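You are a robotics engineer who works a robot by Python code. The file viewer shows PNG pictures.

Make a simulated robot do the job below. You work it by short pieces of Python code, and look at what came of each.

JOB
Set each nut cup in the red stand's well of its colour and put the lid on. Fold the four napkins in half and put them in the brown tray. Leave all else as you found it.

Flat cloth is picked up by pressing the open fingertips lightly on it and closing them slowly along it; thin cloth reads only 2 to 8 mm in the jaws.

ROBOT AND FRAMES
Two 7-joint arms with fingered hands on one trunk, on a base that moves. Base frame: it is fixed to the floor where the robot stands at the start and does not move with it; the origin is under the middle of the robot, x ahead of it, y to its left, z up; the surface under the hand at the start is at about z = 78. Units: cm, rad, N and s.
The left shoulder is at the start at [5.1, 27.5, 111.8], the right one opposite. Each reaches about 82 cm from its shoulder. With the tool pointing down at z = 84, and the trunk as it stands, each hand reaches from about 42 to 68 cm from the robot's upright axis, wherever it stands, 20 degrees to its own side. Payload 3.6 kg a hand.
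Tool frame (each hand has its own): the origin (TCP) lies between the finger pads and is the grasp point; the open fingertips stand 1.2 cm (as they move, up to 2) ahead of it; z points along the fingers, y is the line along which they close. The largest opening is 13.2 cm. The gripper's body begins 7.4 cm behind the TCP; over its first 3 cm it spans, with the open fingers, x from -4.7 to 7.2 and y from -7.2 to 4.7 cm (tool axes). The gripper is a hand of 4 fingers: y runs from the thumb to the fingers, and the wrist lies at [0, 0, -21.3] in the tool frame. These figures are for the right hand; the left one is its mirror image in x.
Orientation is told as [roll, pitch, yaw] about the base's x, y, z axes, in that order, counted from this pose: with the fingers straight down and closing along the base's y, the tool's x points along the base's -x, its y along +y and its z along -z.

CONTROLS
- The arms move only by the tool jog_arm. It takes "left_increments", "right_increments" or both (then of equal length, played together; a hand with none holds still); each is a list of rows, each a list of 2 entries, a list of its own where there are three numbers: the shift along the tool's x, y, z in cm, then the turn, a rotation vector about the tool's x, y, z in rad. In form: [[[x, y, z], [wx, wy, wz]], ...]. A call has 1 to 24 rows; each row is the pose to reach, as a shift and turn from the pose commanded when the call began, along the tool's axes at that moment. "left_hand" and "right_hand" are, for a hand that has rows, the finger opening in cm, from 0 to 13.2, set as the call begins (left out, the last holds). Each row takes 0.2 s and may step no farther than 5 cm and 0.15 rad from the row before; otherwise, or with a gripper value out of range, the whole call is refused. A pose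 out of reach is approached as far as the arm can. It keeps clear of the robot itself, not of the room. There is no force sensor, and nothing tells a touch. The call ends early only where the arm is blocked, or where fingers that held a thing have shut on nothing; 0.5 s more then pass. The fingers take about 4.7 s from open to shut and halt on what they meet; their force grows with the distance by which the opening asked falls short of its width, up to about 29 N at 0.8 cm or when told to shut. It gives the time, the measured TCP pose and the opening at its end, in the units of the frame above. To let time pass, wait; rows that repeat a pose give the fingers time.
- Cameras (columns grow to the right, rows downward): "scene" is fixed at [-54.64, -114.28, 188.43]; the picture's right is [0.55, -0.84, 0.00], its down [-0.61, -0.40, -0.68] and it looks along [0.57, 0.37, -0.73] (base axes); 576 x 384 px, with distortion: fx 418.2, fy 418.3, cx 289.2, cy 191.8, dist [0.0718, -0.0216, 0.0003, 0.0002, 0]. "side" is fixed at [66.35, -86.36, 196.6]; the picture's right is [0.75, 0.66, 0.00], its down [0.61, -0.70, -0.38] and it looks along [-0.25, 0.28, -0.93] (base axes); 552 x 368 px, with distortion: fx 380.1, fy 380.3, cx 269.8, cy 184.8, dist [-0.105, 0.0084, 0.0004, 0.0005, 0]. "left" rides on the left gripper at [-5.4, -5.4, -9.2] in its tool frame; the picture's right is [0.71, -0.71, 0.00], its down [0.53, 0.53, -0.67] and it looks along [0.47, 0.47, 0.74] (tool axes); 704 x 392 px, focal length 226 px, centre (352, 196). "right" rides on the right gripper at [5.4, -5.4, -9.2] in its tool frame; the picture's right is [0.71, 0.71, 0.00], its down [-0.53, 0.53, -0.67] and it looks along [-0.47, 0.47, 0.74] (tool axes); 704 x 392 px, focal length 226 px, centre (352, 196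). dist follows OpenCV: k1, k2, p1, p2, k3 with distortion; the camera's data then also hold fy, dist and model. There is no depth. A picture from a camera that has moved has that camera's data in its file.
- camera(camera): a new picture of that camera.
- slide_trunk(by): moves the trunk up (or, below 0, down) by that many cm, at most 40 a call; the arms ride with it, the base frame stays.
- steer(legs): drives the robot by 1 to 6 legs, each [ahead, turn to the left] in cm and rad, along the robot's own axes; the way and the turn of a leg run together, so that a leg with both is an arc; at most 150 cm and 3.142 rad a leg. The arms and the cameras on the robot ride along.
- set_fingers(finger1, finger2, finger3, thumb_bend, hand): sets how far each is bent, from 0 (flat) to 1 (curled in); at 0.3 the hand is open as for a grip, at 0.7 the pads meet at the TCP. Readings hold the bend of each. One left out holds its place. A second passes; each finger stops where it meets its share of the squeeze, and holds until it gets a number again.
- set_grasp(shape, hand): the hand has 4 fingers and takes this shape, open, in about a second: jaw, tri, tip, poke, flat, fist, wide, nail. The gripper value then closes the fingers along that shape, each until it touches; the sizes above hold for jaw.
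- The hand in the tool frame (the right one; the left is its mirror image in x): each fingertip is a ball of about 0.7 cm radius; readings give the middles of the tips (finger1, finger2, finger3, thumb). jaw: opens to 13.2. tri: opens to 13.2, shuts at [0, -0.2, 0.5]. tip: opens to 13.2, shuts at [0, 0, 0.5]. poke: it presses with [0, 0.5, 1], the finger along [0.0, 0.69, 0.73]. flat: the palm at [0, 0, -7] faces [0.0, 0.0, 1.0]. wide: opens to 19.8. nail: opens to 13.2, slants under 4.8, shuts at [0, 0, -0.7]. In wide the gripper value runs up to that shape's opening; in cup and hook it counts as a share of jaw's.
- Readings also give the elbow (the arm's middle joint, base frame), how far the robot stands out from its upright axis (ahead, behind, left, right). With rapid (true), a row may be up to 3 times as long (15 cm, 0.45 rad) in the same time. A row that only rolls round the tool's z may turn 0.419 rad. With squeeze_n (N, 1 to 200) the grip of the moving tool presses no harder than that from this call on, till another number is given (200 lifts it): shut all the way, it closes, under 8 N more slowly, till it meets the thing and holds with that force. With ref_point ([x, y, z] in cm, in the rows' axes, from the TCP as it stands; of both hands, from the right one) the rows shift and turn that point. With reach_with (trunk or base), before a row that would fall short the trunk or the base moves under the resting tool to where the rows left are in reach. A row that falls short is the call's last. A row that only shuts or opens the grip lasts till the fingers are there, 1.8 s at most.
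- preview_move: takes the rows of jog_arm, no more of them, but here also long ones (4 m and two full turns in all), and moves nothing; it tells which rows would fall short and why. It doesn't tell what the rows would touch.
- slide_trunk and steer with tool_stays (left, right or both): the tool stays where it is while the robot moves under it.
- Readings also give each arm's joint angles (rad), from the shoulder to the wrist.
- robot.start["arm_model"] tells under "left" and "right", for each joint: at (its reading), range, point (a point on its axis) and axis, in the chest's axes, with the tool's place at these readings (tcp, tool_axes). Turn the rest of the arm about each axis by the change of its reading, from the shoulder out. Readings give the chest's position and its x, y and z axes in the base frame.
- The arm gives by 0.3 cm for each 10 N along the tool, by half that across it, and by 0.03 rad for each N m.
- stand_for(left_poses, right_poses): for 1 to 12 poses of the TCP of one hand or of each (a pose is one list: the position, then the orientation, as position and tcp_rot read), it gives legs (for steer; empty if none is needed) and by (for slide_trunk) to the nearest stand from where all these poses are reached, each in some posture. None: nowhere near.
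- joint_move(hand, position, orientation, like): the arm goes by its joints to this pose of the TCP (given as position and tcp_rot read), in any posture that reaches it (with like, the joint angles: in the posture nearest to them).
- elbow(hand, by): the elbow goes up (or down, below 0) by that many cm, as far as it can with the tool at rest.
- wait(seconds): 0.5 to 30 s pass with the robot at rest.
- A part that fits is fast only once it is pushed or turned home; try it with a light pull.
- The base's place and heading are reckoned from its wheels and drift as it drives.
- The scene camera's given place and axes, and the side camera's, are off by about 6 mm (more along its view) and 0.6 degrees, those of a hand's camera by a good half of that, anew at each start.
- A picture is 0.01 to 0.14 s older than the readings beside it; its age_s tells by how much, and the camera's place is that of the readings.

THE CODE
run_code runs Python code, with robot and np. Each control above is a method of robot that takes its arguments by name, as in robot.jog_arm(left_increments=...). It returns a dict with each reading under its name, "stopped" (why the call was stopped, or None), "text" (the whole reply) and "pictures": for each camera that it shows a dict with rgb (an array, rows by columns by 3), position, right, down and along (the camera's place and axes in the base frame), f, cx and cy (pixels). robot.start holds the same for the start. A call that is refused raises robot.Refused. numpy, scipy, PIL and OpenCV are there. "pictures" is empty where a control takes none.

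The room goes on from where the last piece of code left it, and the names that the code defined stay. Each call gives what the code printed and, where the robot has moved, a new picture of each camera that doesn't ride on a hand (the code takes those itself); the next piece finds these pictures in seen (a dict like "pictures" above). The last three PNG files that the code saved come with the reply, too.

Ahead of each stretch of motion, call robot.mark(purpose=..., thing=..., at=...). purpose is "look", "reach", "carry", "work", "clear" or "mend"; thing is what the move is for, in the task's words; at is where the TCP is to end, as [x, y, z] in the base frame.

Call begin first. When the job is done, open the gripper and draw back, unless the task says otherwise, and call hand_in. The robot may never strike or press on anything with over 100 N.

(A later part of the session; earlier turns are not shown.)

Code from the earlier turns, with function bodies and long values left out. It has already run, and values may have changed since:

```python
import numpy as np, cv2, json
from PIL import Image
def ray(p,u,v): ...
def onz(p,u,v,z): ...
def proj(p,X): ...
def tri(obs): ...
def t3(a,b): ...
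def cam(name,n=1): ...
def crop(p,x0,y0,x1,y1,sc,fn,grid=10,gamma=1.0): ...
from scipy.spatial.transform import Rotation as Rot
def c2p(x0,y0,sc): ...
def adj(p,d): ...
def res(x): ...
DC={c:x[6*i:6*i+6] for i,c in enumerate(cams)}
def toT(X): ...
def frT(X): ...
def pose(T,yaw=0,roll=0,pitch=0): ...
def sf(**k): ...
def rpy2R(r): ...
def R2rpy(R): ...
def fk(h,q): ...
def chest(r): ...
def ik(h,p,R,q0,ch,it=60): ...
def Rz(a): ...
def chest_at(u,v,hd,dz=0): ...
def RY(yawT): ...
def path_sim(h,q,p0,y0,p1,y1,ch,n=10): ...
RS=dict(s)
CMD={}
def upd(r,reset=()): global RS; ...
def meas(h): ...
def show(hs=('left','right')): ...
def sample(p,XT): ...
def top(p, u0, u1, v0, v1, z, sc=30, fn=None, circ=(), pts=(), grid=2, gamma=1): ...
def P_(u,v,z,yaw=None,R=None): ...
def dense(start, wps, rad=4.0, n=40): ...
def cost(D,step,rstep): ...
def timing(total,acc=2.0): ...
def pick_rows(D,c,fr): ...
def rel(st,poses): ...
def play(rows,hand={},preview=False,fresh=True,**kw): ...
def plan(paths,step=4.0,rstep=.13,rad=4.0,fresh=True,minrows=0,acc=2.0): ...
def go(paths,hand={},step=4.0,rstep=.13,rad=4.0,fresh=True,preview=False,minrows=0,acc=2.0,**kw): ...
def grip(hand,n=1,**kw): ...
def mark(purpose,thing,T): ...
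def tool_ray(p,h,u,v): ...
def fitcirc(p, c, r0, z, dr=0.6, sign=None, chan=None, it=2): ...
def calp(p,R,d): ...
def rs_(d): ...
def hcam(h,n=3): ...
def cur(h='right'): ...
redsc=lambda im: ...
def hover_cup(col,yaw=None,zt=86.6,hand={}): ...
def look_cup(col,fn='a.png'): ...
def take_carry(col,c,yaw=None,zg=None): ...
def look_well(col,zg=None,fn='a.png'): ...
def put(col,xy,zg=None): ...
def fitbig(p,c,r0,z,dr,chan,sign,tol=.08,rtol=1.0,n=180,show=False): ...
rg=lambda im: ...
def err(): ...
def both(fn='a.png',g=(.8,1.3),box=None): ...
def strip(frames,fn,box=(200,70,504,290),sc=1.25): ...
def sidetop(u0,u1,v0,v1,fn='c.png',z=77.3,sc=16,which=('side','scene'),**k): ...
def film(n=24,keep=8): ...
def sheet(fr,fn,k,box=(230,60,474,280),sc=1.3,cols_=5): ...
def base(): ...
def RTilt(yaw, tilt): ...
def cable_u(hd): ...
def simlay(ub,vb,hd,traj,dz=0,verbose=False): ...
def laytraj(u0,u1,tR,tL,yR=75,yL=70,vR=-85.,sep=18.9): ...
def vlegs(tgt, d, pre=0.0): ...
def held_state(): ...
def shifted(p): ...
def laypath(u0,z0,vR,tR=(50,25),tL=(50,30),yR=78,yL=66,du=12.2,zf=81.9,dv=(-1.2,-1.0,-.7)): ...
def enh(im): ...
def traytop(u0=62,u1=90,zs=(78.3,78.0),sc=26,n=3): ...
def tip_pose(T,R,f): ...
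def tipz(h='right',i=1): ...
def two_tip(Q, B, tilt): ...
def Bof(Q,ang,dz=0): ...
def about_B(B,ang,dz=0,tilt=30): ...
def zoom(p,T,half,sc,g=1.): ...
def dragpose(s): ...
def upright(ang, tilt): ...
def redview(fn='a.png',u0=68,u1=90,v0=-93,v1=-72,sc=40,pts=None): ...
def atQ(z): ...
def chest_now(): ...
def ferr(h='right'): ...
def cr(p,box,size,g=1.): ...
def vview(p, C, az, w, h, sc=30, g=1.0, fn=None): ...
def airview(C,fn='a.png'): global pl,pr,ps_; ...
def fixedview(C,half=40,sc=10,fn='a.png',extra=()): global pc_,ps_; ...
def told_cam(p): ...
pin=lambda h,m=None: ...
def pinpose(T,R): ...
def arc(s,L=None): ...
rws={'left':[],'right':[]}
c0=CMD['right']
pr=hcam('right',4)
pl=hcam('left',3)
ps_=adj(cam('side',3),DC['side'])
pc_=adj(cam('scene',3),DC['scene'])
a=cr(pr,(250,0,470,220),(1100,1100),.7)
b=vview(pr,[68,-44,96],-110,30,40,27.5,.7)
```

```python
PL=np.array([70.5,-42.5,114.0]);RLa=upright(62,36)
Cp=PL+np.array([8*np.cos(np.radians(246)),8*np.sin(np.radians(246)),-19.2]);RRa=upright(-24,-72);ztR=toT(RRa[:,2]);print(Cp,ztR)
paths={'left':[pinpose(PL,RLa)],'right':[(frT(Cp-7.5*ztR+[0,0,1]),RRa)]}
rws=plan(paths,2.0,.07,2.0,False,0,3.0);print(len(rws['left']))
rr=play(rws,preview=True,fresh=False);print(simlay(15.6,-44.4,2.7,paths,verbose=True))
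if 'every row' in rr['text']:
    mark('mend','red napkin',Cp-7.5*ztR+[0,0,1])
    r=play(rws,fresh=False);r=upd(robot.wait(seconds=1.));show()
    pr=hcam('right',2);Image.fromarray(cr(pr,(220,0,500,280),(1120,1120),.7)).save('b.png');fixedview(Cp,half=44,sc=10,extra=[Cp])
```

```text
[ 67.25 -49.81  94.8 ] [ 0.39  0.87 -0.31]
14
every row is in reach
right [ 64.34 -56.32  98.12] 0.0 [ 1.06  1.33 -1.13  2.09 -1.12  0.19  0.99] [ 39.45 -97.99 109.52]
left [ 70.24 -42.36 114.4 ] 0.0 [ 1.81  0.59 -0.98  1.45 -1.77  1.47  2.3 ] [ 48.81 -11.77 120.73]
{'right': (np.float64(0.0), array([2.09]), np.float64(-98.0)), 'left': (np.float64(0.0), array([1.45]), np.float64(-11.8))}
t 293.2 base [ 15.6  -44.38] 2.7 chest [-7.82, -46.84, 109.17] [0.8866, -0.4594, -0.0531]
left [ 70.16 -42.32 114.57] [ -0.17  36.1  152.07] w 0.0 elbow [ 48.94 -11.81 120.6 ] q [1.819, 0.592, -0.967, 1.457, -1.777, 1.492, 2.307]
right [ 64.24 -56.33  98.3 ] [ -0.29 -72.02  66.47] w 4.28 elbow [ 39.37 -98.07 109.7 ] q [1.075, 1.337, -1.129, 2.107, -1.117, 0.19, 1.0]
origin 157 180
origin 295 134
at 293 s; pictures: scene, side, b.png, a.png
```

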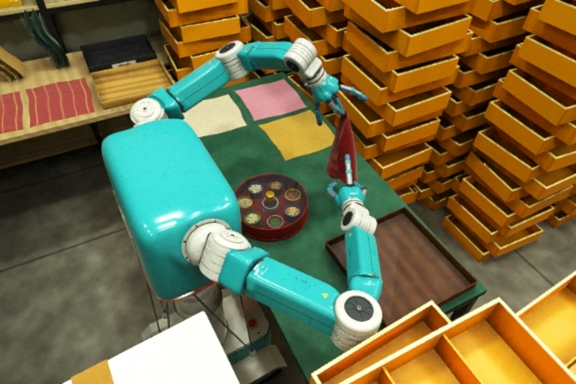

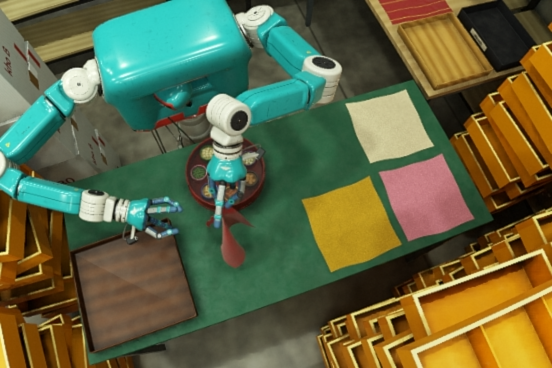

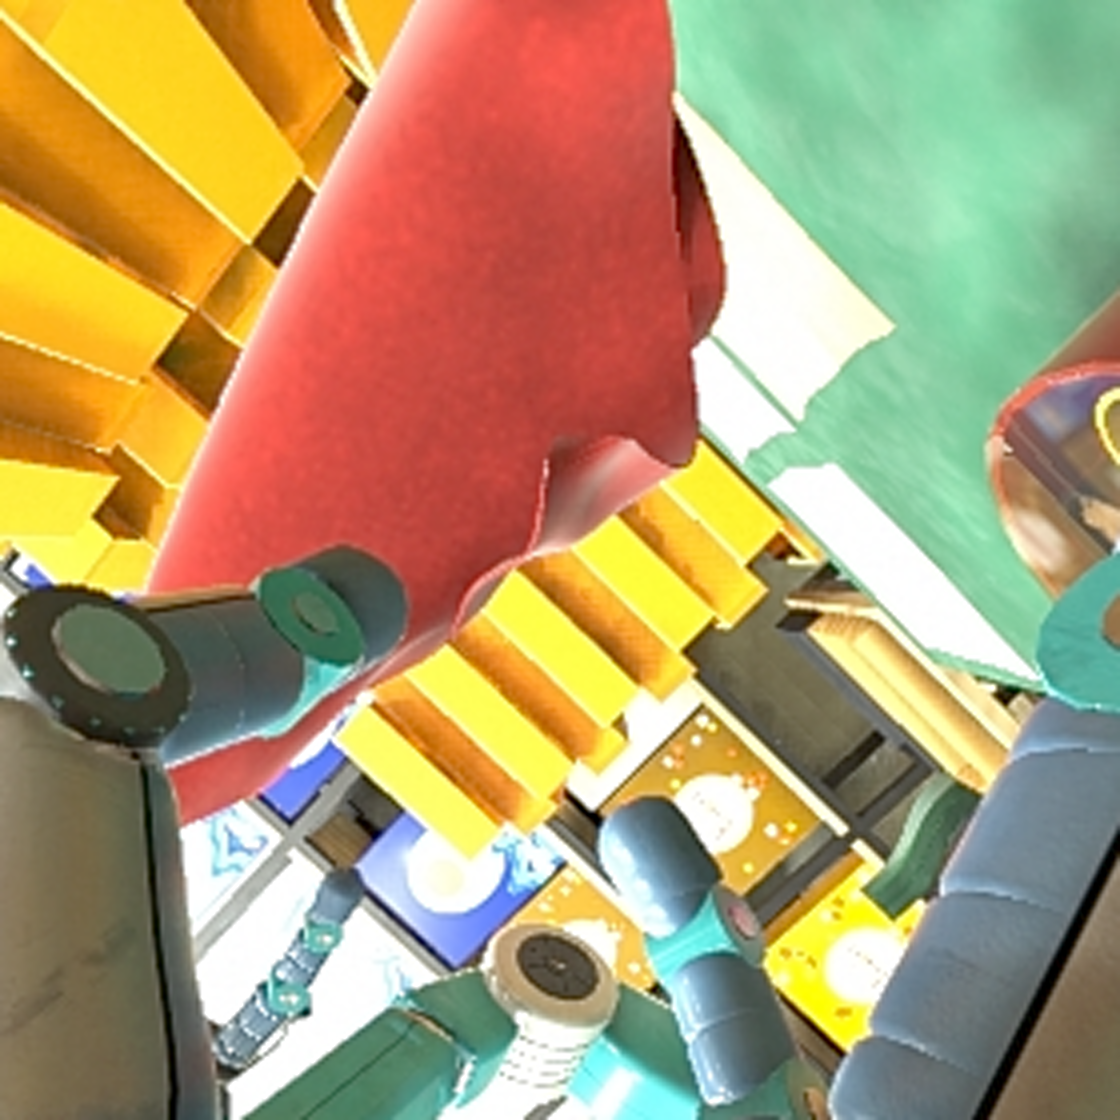

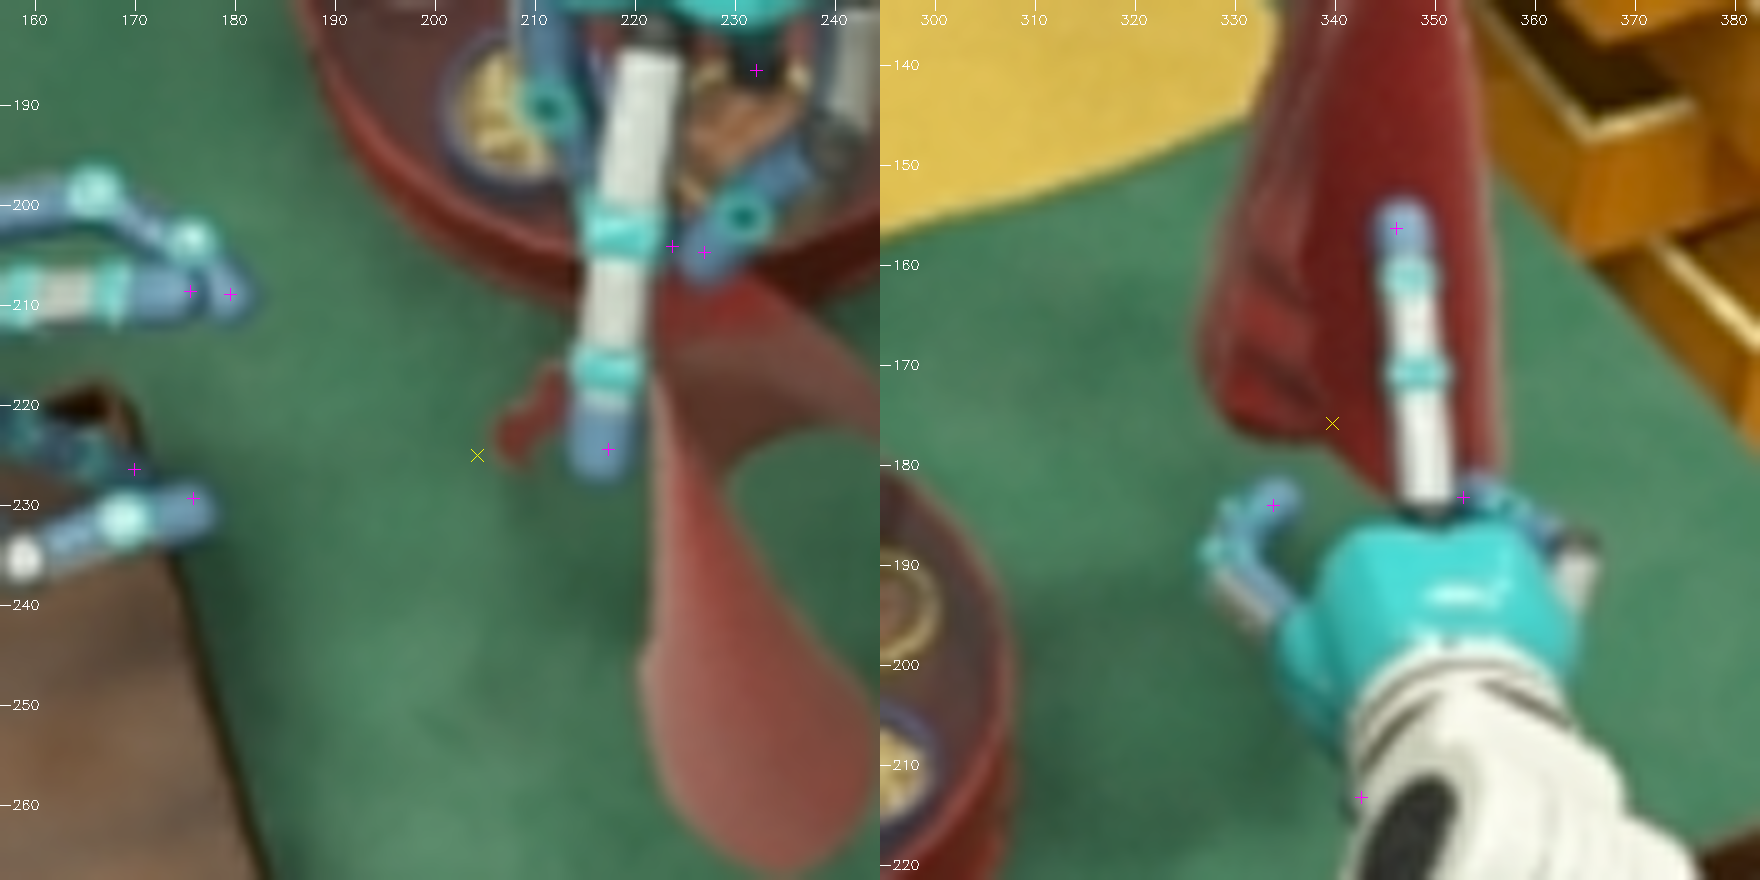

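```python
def rview(pts=(),box=(280,40,440,200),sc=7,h='right',fn='b.png'):
    global pr,pl
    p=hcam(h,3)
    if h=='right': pr=p
    else: pl=p
    im=cr(p,box,((box[2]-box[0])*sc,(box[3]-box[1])*sc),.7)
    for T in pts:
        a,b=proj(p,frT(T))[0];cv2.drawMarker(im,(int((a-box[0]+.5)*sc),int((b-box[1]+.5)*sc)),(0,255,255),1,14)
    for k in range((box[0]//10+1)*10,box[2],10): x=int((k-box[0]+.5)*sc);cv2.line(im,(x,0),(x,10),(0,0,255),1);cv2.putText(im,str(k),(x-12,24),0,.45,(0,0,255),1)
    for k in range((box[1]//10+1)*10,box[3],10): y=int((k-box[1]+.5)*sc);cv2.line(im,(0,y),(10,y),(0,0,255),1);cv2.putText(im,str(k),(12,y+4),0,.45,(0,0,255),1)
    Image.fromarray(im).save(fn)
import time;time.sleep(2)
rview();fixedview(Cp,half=30,sc=14)
for ob in([(told_cam(ps_),208,223.5),(pr,356,115)],[(told_cam(ps_),208,223.5),(pr,372.5,109)],[(told_cam(ps_),212,217),(pr,390,116)]):
    X,e=tri(ob);print(toT(X).round(2),e,proj(told_cam(pc_),X))
```

```text
origin 171 194
origin 309 148
[ 67.43 -48.7   94.98] [0.21, 0.21] [[338.52 173.08]]
[ 66.88 -48.76  93.72] [0.07, 0.07] [[336.78 176.56]]
[ 65.35 -47.22  93.01] [0.24, 0.24] [[330.05 176.59]]
at 293 s; pictures: b.png, a.png
```

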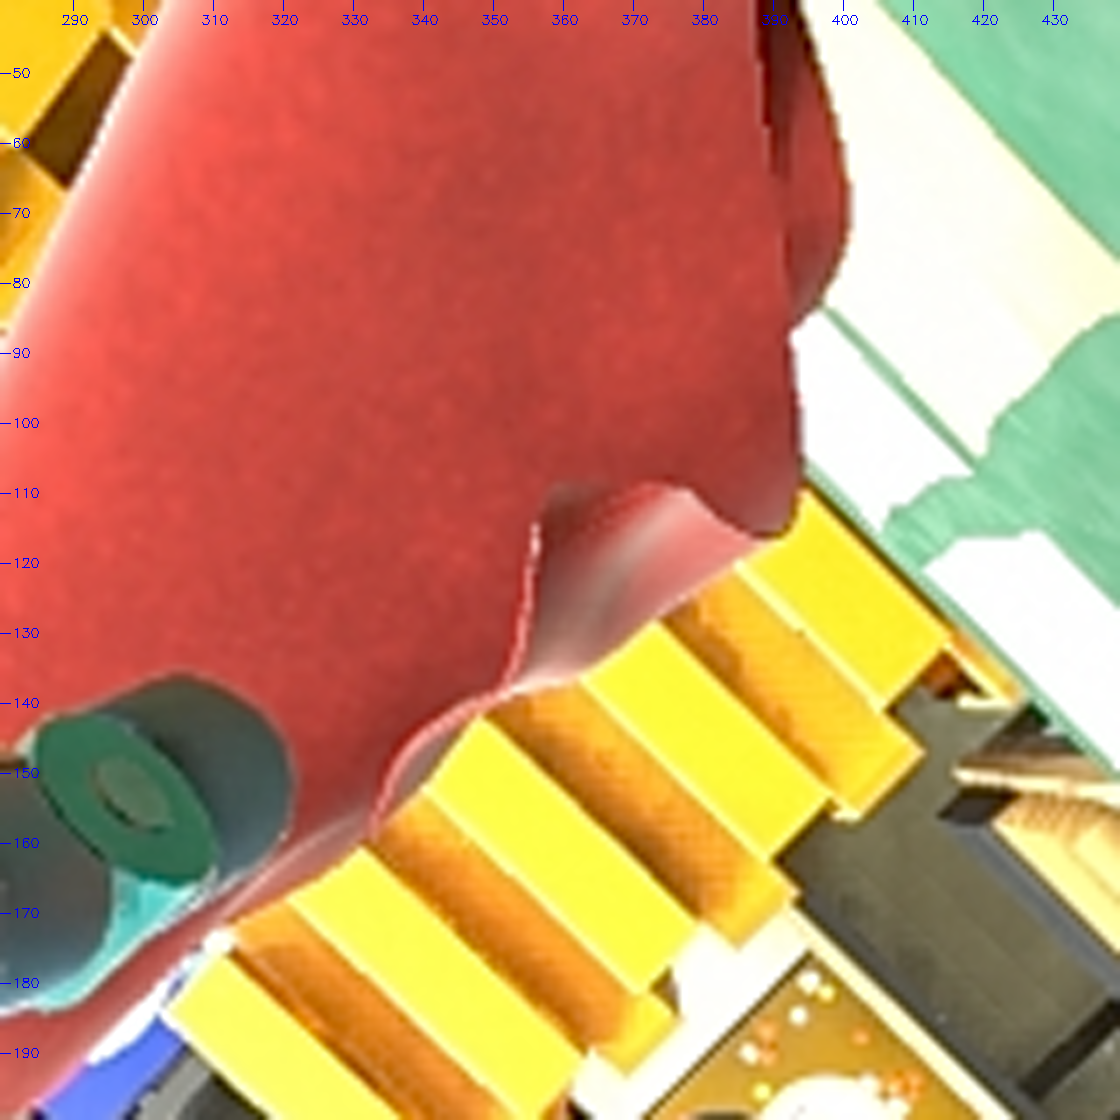

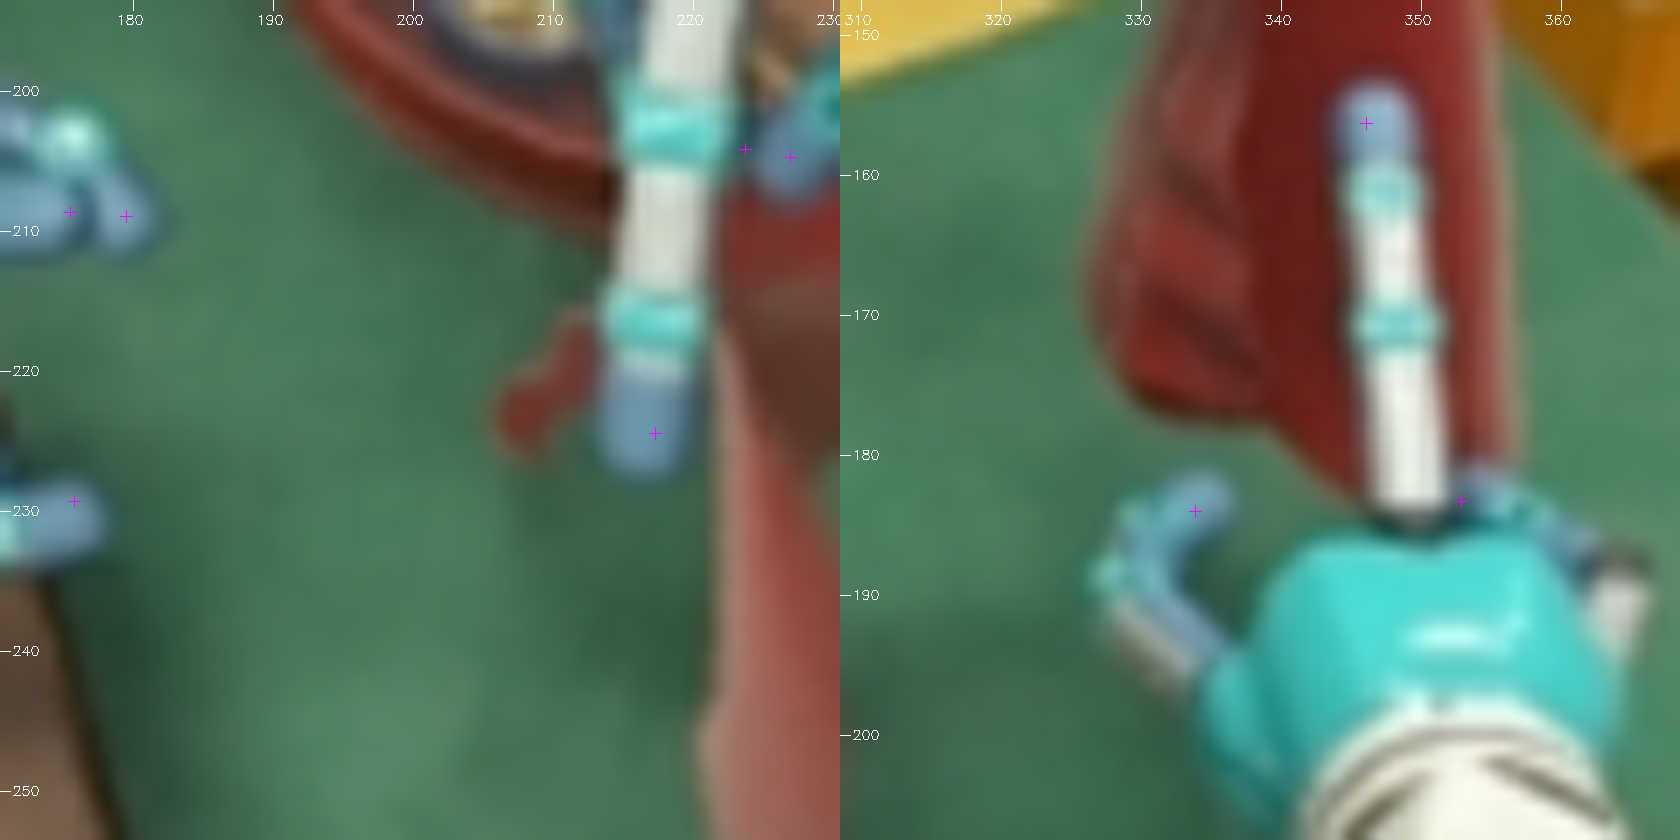

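```python
RRb=upright(24,-80);ztR=toT(RRb[:,2]);Gp=np.array([66.4,-47.9,94.55])
paths={'right':[pinpose(Gp-4.2*ztR,RRb)]};print(simlay(15.6,-44.4,2.7,{**paths,'left':[meas('left')]},verbose=True))
rws=plan(paths,2.0,.12,2.0,False,0,2.0);rr=play(rws,preview=True,fresh=False)
if 'every row' in rr['text']:
    mark('mend','red napkin',Gp-4.7*ztR)
    r=play(rws,fresh=False);show()
    rview([Gp,[67.43,-48.7,94.98],[66.88,-48.76,93.72]]);fixedview(Gp,half=30,sc=14,extra=[Gp])
```

```text
right [ 68.28 -52.13  95.37] 0.0 [ 1.11  0.6  -0.78  0.92 -0.66  1.55  0.02] [ 49.7  -81.37 100.  ]
left [ 70.16 -42.32 114.57] 0.0 [ 1.81  0.59 -0.97  1.46 -1.78  1.48  2.3 ] [ 48.84 -11.8  120.66]
{'right': (np.float64(0.0), array([0.92]), np.float64(-81.4)), 'left': (np.float64(0.0), array([1.46]), np.float64(-11.8))}
every row is in reach
t 295.5 base [ 15.59 -44.37] 2.7 chest [-7.8, -46.84, 109.17] [0.8866, -0.4594, -0.0534]
left [ 70.16 -42.31 114.57] [ -0.17  36.1  152.07] w 0.0 elbow [ 48.94 -11.81 120.6 ] q [1.819, 0.592, -0.967, 1.459, -1.777, 1.492, 2.309]
right [ 68.18 -52.13  95.46] [ -0.97 -79.98 115.17] w 4.28 elbow [ 49.63 -81.86  99.99] q [1.114, 0.62, -0.792, 0.949, -0.644, 1.532, 0.026]
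origin 177 189
origin 303 145
at 295 s; pictures: scene, side, b.png, a.png
```

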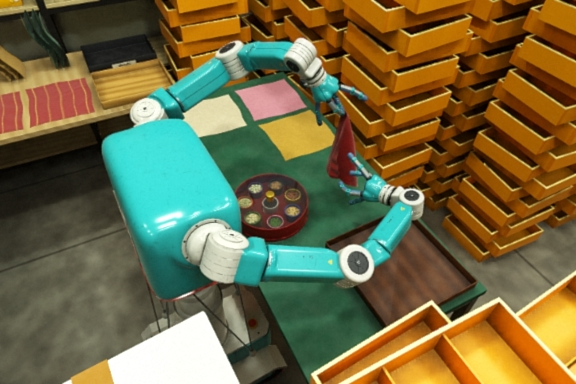

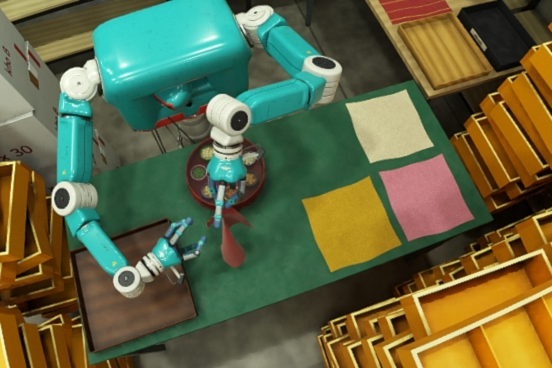

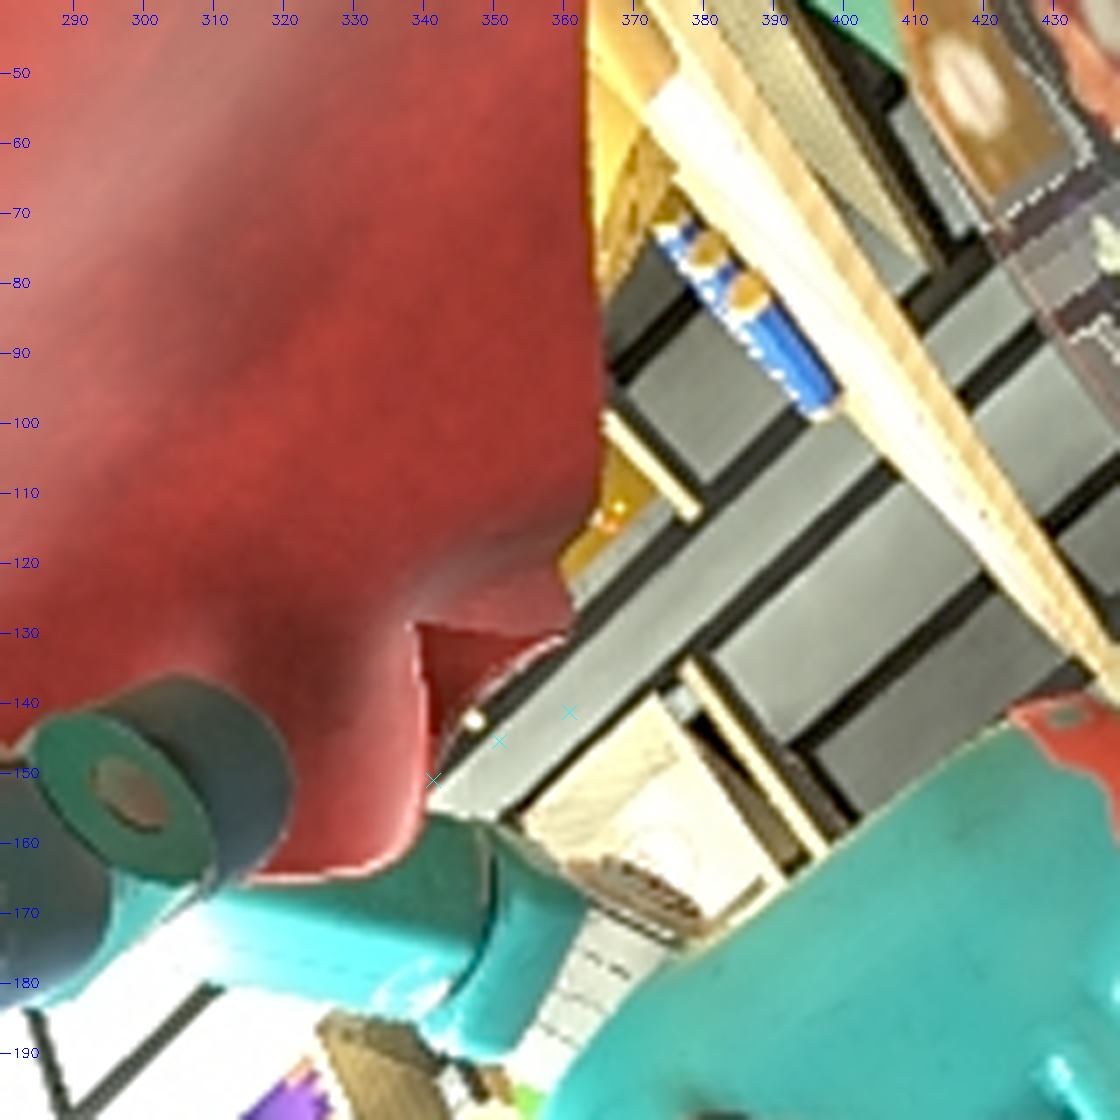

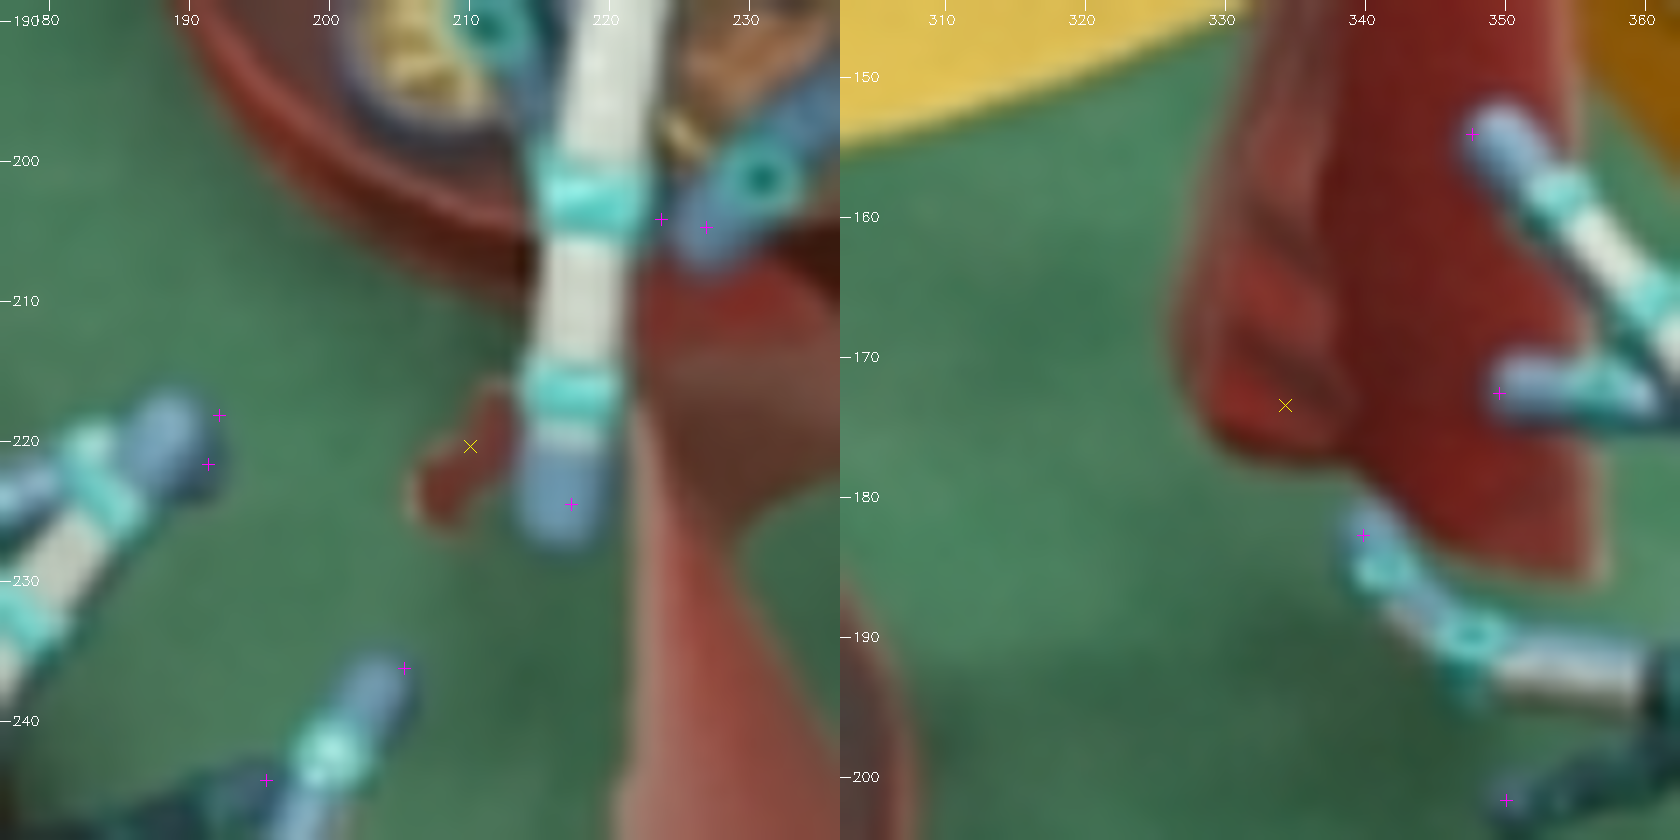

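```python
OFF=np.array([.55,.2,.3])
for ob in([(told_cam(ps_),208.5,225.5),(pr,339,128.5)],[(told_cam(ps_),208,224),(pr,339,128.5),(told_cam(pc_),339,174)],[(told_cam(ps_),206,223.5),(pr,361,130)],[(told_cam(ps_),212,216.5),(pr,361,130)],[(told_cam(pc_),330,176),(pr,361,130)]):
    X,e=tri(ob);print(toT(X).round(2),e,proj(told_cam(pc_),X),proj(told_cam(ps_),X))
for px in((339,128.5),(361,130),(339,155)):
    o,d=ray(pr,*px);print(px,[toT(o+d*t).round(1).tolist() for t in(15,16,17,18,19)])
```

```text
[ 67.87 -48.14  94.22] [0.38, 0.38] [[339.12 173.96]] [[209.7  226.21]]
[ 67.67 -48.13  94.31] [0.58, 0.54, 0.13] [[338.58 173.91]] [[209.51 225.44]]
[ 66.84 -48.65  93.36] [0.45, 0.45] [[336.97 177.83]] [[207.43 224.25]]
[ 65.3  -46.66  93.58] [0.18, 0.18] [[329.71 174.97]] [[212.58 216.8 ]]
[ 65.44 -46.74  93.38] [0.19, 0.19] [[330.18 175.43]] [[212.53 217.55]]
(339, 128.5) [[67.9, -47.7, 94.2], [67.3, -46.9, 94.3], [66.7, -46.1, 94.5], [66.1, -45.4, 94.7], [65.4, -44.6, 94.9]]
(361, 130) [[67.1, -48.3, 93.3], [66.4, -47.5, 93.4], [65.7, -46.8, 93.5], [65.0, -46.1, 93.6], [64.3, -45.4, 93.7]]
(339, 155) [[67.3, -48.6, 95.3], [66.6, -47.9, 95.6], [65.9, -47.2, 95.8], [65.2, -46.5, 96.1], [64.6, -45.8, 96.3]]
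at 295 s; pictures: none, as the robot has not moved
```

```python
Gp=np.array([66.45,-47.8,94.4]);mark('mend','red napkin',Gp-.5*ztR)
rws=plan({'right':[pinpose(Gp,RRb)]},1.4,.1,2.0,False,0,2.0)
r=play(rws,fresh=False);r=grip({'right':0},squeeze_n=14);show();print(RS['right_fingertips'])
time.sleep(1)
rview(box=(280,100,440,260));fixedview(Gp,half=30,sc=14)
print(np.linalg.norm(pin('left')-pin('right')))
```

```text
t 299.2 base [ 15.6  -44.38] 2.7 chest [-7.81, -46.85, 109.17] [0.8866, -0.4594, -0.0533]
left [ 70.16 -42.33 114.57] [ -0.17  36.1  152.07] w 0.0 elbow [ 48.94 -11.81 120.6 ] q [1.819, 0.592, -0.967, 1.457, -1.777, 1.492, 2.307]
right [ 66.53 -48.29  94.63] [ -1.43 -79.93 115.34] w 0.0 elbow [ 49.45 -81.15  98.9 ] q [1.087, 0.586, -0.808, 1.056, -0.668, 1.415, 0.059]
[[8.91, -0.01, -0.41], [-0.02, 0.54, 0.9], [-8.97, 0.04, -0.24], [-0.03, -0.37, 0.57]]
origin 178 189
origin 303 145
20.752289129680207
at 299 s; pictures: scene, side, b.png, a.png
```

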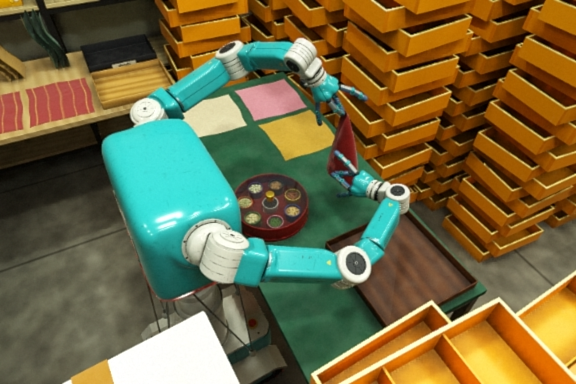

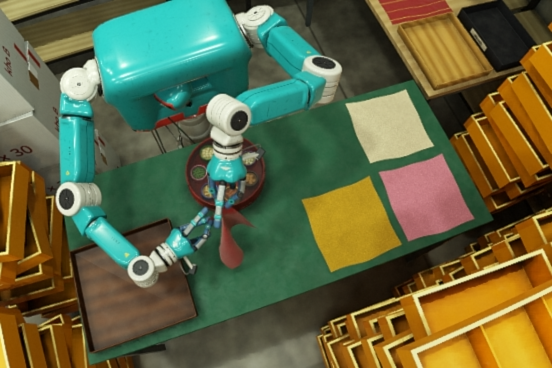

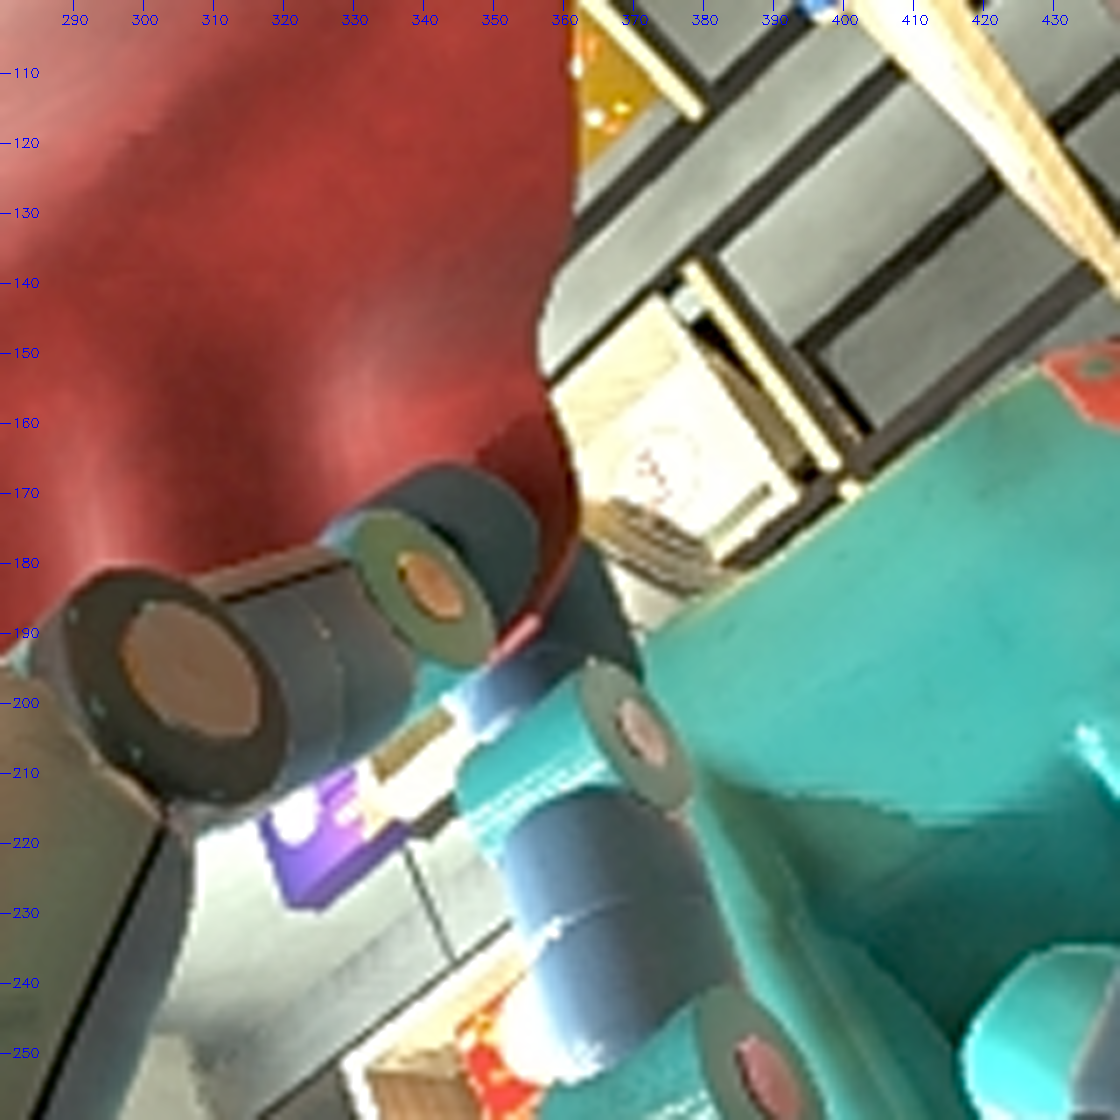

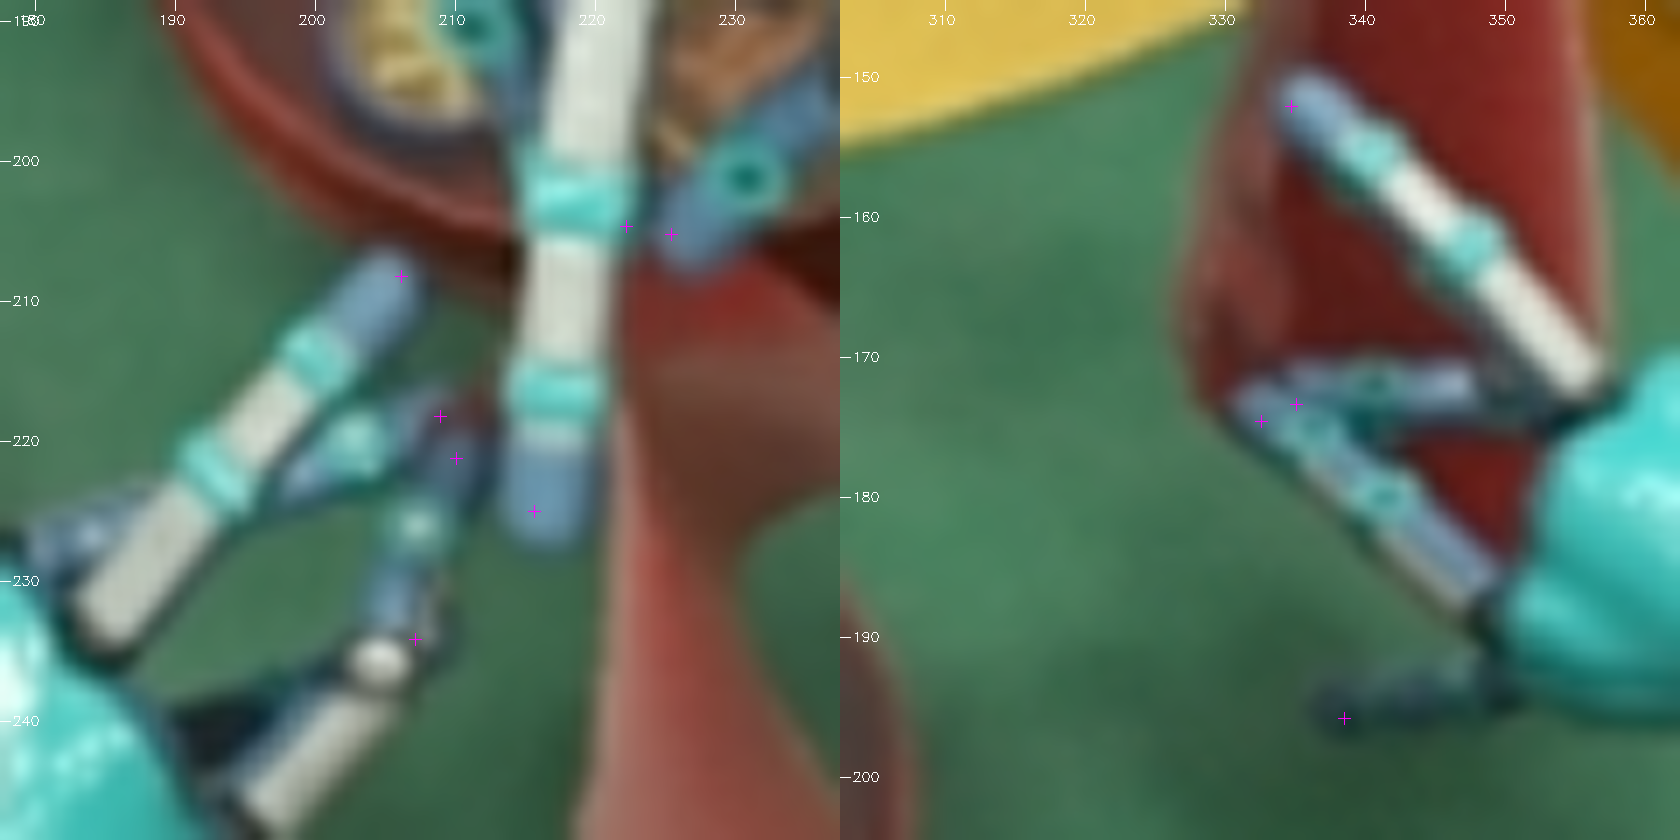

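```python
def Rlean(yaw,tilt,lean): return RTilt(yaw,tilt)@Rot.from_euler('y',np.radians(lean)).as_matrix()
SEP2=20.9;vR=-85.3;UE=60.3;ZF=77.9
def foldpose(du,h,tR,tL,lR=0,lL=0,yR=82,yL=72,dv=0): return {'right':pinpose([UE+du,vR+dv,ZF+h],Rlean(yR,tR,-lR)),'left':pinpose([UE+du,vR+SEP2+dv,ZF+h+.3],Rlean(yL,tL,lL))}
wp=[foldpose(-1,27,22,25,15,20),foldpose(0,23,20,25,12,18),foldpose(13.5,11,28,40,8,12),foldpose(6,7.3,25,35,4,6),foldpose(.8,1.8,20,26,0,0)]
for st in((10.7,-43.5,-22),(12,-43.7,-22),(12,-43.7,-18),(11,-43.5,-26)):
    print(st,simlay(*st,{h:[w[h] for w in wp] for h in('right','left')}))
print(simlay(12,-43.7,-22,{h:[w[h] for w in wp] for h in('right','left')},verbose=True))
```

```text
(10.7, -43.5, -22) {'right': (np.float64(5.92), array([1.31, 1.28, 0.12, 0.05, 0.05]), np.float64(-95.8)), 'left': (np.float64(0.0), array([1.59, 1.59, 1.28, 1.42, 1.34]), np.float64(-33.1))}
(12, -43.7, -22) {'right': (np.float64(0.0), array([1.38, 1.36, 0.54, 1.18, 1.35]), np.float64(-96.7)), 'left': (np.float64(0.0), array([1.64, 1.64, 1.34, 1.48, 1.39]), np.float64(-33.2))}
(12, -43.7, -18) {'right': (np.float64(0.0), array([1.49, 1.47, 0.81, 1.31, 1.46]), np.float64(-98.1)), 'left': (np.float64(0.0), array([1.55, 1.55, 1.22, 1.37, 1.29]), np.float64(-33.1))}
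(11, -43.5, -26) {'right': (np.float64(2.23), array([1.2 , 1.17, 0.16, 0.94, 1.16]), np.float64(-94.3)), 'left': (np.float64(0.0), array([1.69, 1.69, 1.41, 1.53, 1.45]), np.float64(-33.2))}
right [ 59.1  -85.4  105.35] 0.0 [ 1.6   1.01 -1.12  1.38 -1.38  1.35  0.44] [ 23.51 -96.75 117.37]
right [ 60.12 -85.38 101.36] 0.0 [ 1.57  0.96 -1.17  1.36 -1.44  1.32  0.46] [ 24.86 -96.05 116.1 ]
right [ 73.56 -85.34  89.34] 0.0 [ 1.51  0.43 -1.22  0.54 -1.56  1.03  0.1 ] [ 34.54 -84.5  109.24]
right [ 66.09 -85.31  85.65] 0.0 [ 1.42  0.72 -1.35  1.18 -1.73  1.01  0.53] [ 29.2  -92.5  108.96]
right [ 60.93 -85.28  80.17] 0.0 [ 1.36  0.78 -1.43  1.35 -1.83  1.03  0.69] [ 27.5  -94.05 107.54]
left [ 59.16 -64.18 105.63] 0.0 [ 1.7   0.61 -1.08  1.64 -1.77  1.38  1.4 ] [ 56.96 -26.66 117.26]
left [ 60.16 -64.19 101.63] 0.0 [ 1.65  0.59 -1.14  1.64 -1.83  1.35  1.41] [ 57.2  -26.88 115.43]
left [ 73.53 -64.2   89.57] 0.0 [ 1.48  0.52 -1.34  1.34 -2.24  1.04  1.31] [ 57.2  -27.51 108.64]
left [ 66.04 -64.26  85.91] 0.0 [ 1.47  0.43 -1.38  1.48 -2.27  1.26  1.51] [ 56.43 -29.79 107.53]
left [ 60.89 -64.33  80.45] 0.0 [ 1.44  0.3  -1.42  1.39 -2.18  1.36  1.54] [ 54.67 -33.16 105.1 ]
{'right': (np.float64(0.0), array([1.38, 1.36, 0.54, 1.18, 1.35]), np.float64(-96.7)), 'left': (np.float64(0.0), array([1.64, 1.64, 1.34, 1.48, 1.39]), np.float64(-33.2))}
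at 299 s; pictures: none, as the robot has not moved
```

```python
pl=hcam('left',3);ps_=adj(cam('side',3),DC['side']);pc_=adj(cam('scene',3),DC['scene'])
a=cr(pc_,(290,260,576,384),(1144,496),.9);b=cr(ps_,(0,120,124,368),(496,992),.9)
cols=[(255,0,0),(0,255,255),(255,0,255),(255,255,255)]
for (x,y),c in zip(((431,299),(449,321),(310,372),(484,295)),cols):
    cv2.circle(a,((x-290)*4,(y-260)*4),5,c,1);o,d=ray(pc_,x,y)
    for z in range(90,150,5):
        X=o+d*(z-o[2])/d[2];u_,v_=proj(ps_,X)[0];cv2.circle(b,(int(u_*4),int((v_-120)*4)),3,c,-1)
        if z%10==0: cv2.putText(b,str(z),(int(u_*4)+4,int((v_-120)*4)),0,.4,c,1)
    print((x,y),[toT(o+d*(z-o[2])/d[2]).round(0).tolist() for z in(90,100,110,120,130,140)])
c=cv2.resize((255*(pl['rgb']/255.)**.8).astype(np.uint8),(1144,637))[:496]
Image.fromarray(np.hstack([np.vstack([a,c]),b])).save('a.png')
```

```text
(431, 299) [[68.0, -94.0, 90.0], [62.0, -98.0, 100.0], [56.0, -101.0, 110.0], [50.0, -104.0, 120.0], [45.0, -107.0, 130.0], [39.0, -110.0, 140.0]]
(449, 321) [[68.0, -101.0, 90.0], [62.0, -104.0, 100.0], [56.0, -106.0, 110.0], [50.0, -109.0, 120.0], [45.0, -111.0, 130.0], [39.0, -114.0, 140.0]]
(310, 372) [[31.0, -96.0, 90.0], [29.0, -99.0, 100.0], [27.0, -103.0, 110.0], [25.0, -106.0, 120.0], [23.0, -109.0, 130.0], [20.0, -112.0, 140.0]]
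(484, 295) [[81.0, -99.0, 90.0], [74.0, -102.0, 100.0], [67.0, -105.0, 110.0], [60.0, -108.0, 120.0], [52.0, -110.0, 130.0], [45.0, -113.0, 140.0]]
at 299 s; pictures: a.png
```

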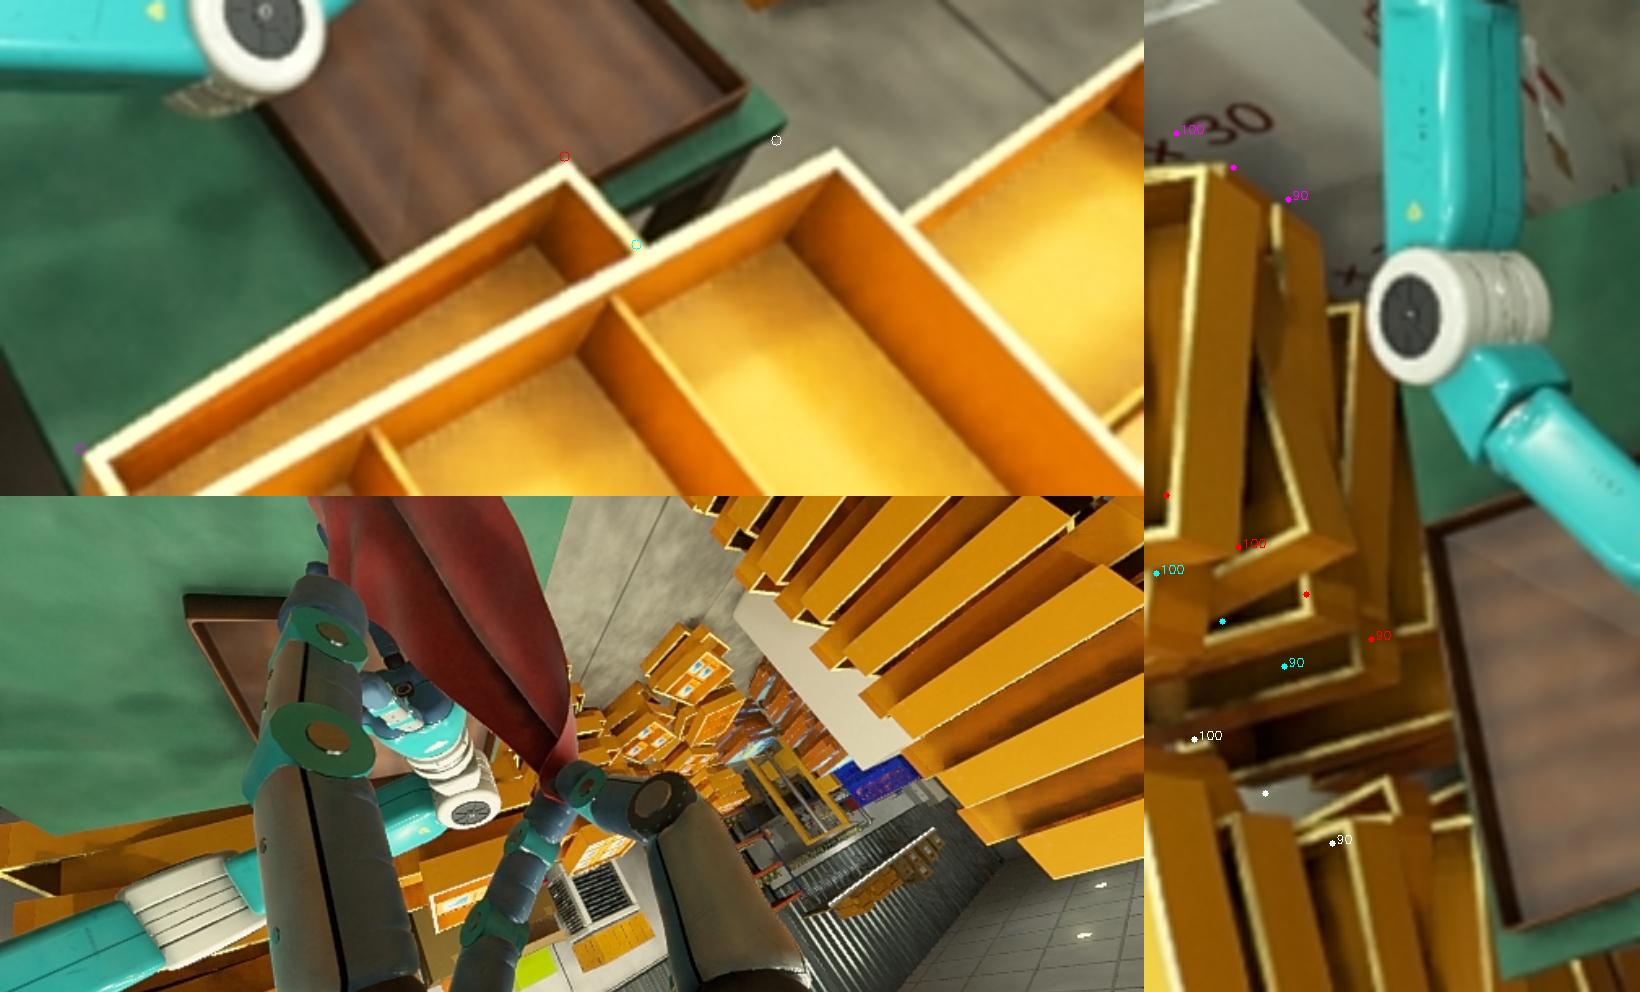

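```python
wp=[foldpose(-1,27,20,25,10,20),foldpose(0,23,20,25,8,18),foldpose(13.5,11,38,42,4,12),foldpose(6,7.3,28,35,2,6),foldpose(.8,1.8,20,26,0,0)]
for st in((13,-38,-20),(14,-36,-20),(14.5,-36,-14),(12,-36,-12),(10,-38,-12),(13,-34,-15),(8,-40,-12),(6,-42,-10)):
    o=simlay(*st,{h:[w[h] for w in wp] for h in('right','left')});print(st,[(h,float(v[0]),v[1].tolist(),float(v[2])) for h,v in o.items()])
print([ (hd,round(32-1.3-cable_u(hd),1)) for hd in(0,-5,-10,-15,-20,-25,-30)])
```

```text
(13, -38, -20) [('right', 0.0, [1.34, 1.36, 0.96, 1.26, 1.36], -92.2), ('left', 0.0, [1.38, 1.37, 1.07, 1.17, 1.04], -33.2)]
(14, -36, -20) [('right', 0.0, [1.34, 1.36, 0.98, 1.27, 1.36], -90.9), ('left', 0.0, [1.31, 1.3, 0.99, 1.08, 0.92], -33.2)]
(14.5, -36, -14) [('right', 0.0, [1.51, 1.53, 1.23, 1.46, 1.54], -92.8), ('left', 0.0, [1.17, 1.16, 0.76, 0.89, 0.7], -33.7)]
(12, -36, -12) [('right', 0.0, [1.44, 1.46, 1.13, 1.38, 1.47], -92.2), ('left', 5.47, [1.01, 0.99, 0.19, 0.05, 0.05], -36.2)]
(10, -38, -12) [('right', 0.0, [1.4, 1.42, 1.05, 1.32, 1.41], -93.1), ('left', 0.0, [1.04, 1.02, 0.31, 0.7, 0.48], -35.5)]
(13, -34, -15) [('right', 0.0, [1.36, 1.38, 1.04, 1.3, 1.4], -90.0), ('left', 0.2, [1.02, 1.0, 0.41, 0.65, 0.32], -35.2)]
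(8, -40, -12) [('right', 0.0, [1.35, 1.36, 0.94, 1.25, 1.35], -93.8), ('left', 0.0, [1.06, 1.04, 0.31, 0.75, 0.59], -35.4)]
(6, -42, -10) [('right', 0.0, [1.34, 1.35, 0.91, 1.22, 1.33], -94.9), ('left', 1.67, [1.0, 0.98, 0.35, 0.05, 0.05], -40.6)]
[(0, np.float64(16.8)), (-5, np.float64(16.8)), (-10, np.float64(15.7)), (-15, np.float64(14.8)), (-20, np.float64(13.9)), (-25, np.float64(13.2)), (-30, np.float64(12.6))]
at 299 s; pictures: none, as the robot has not moved
```

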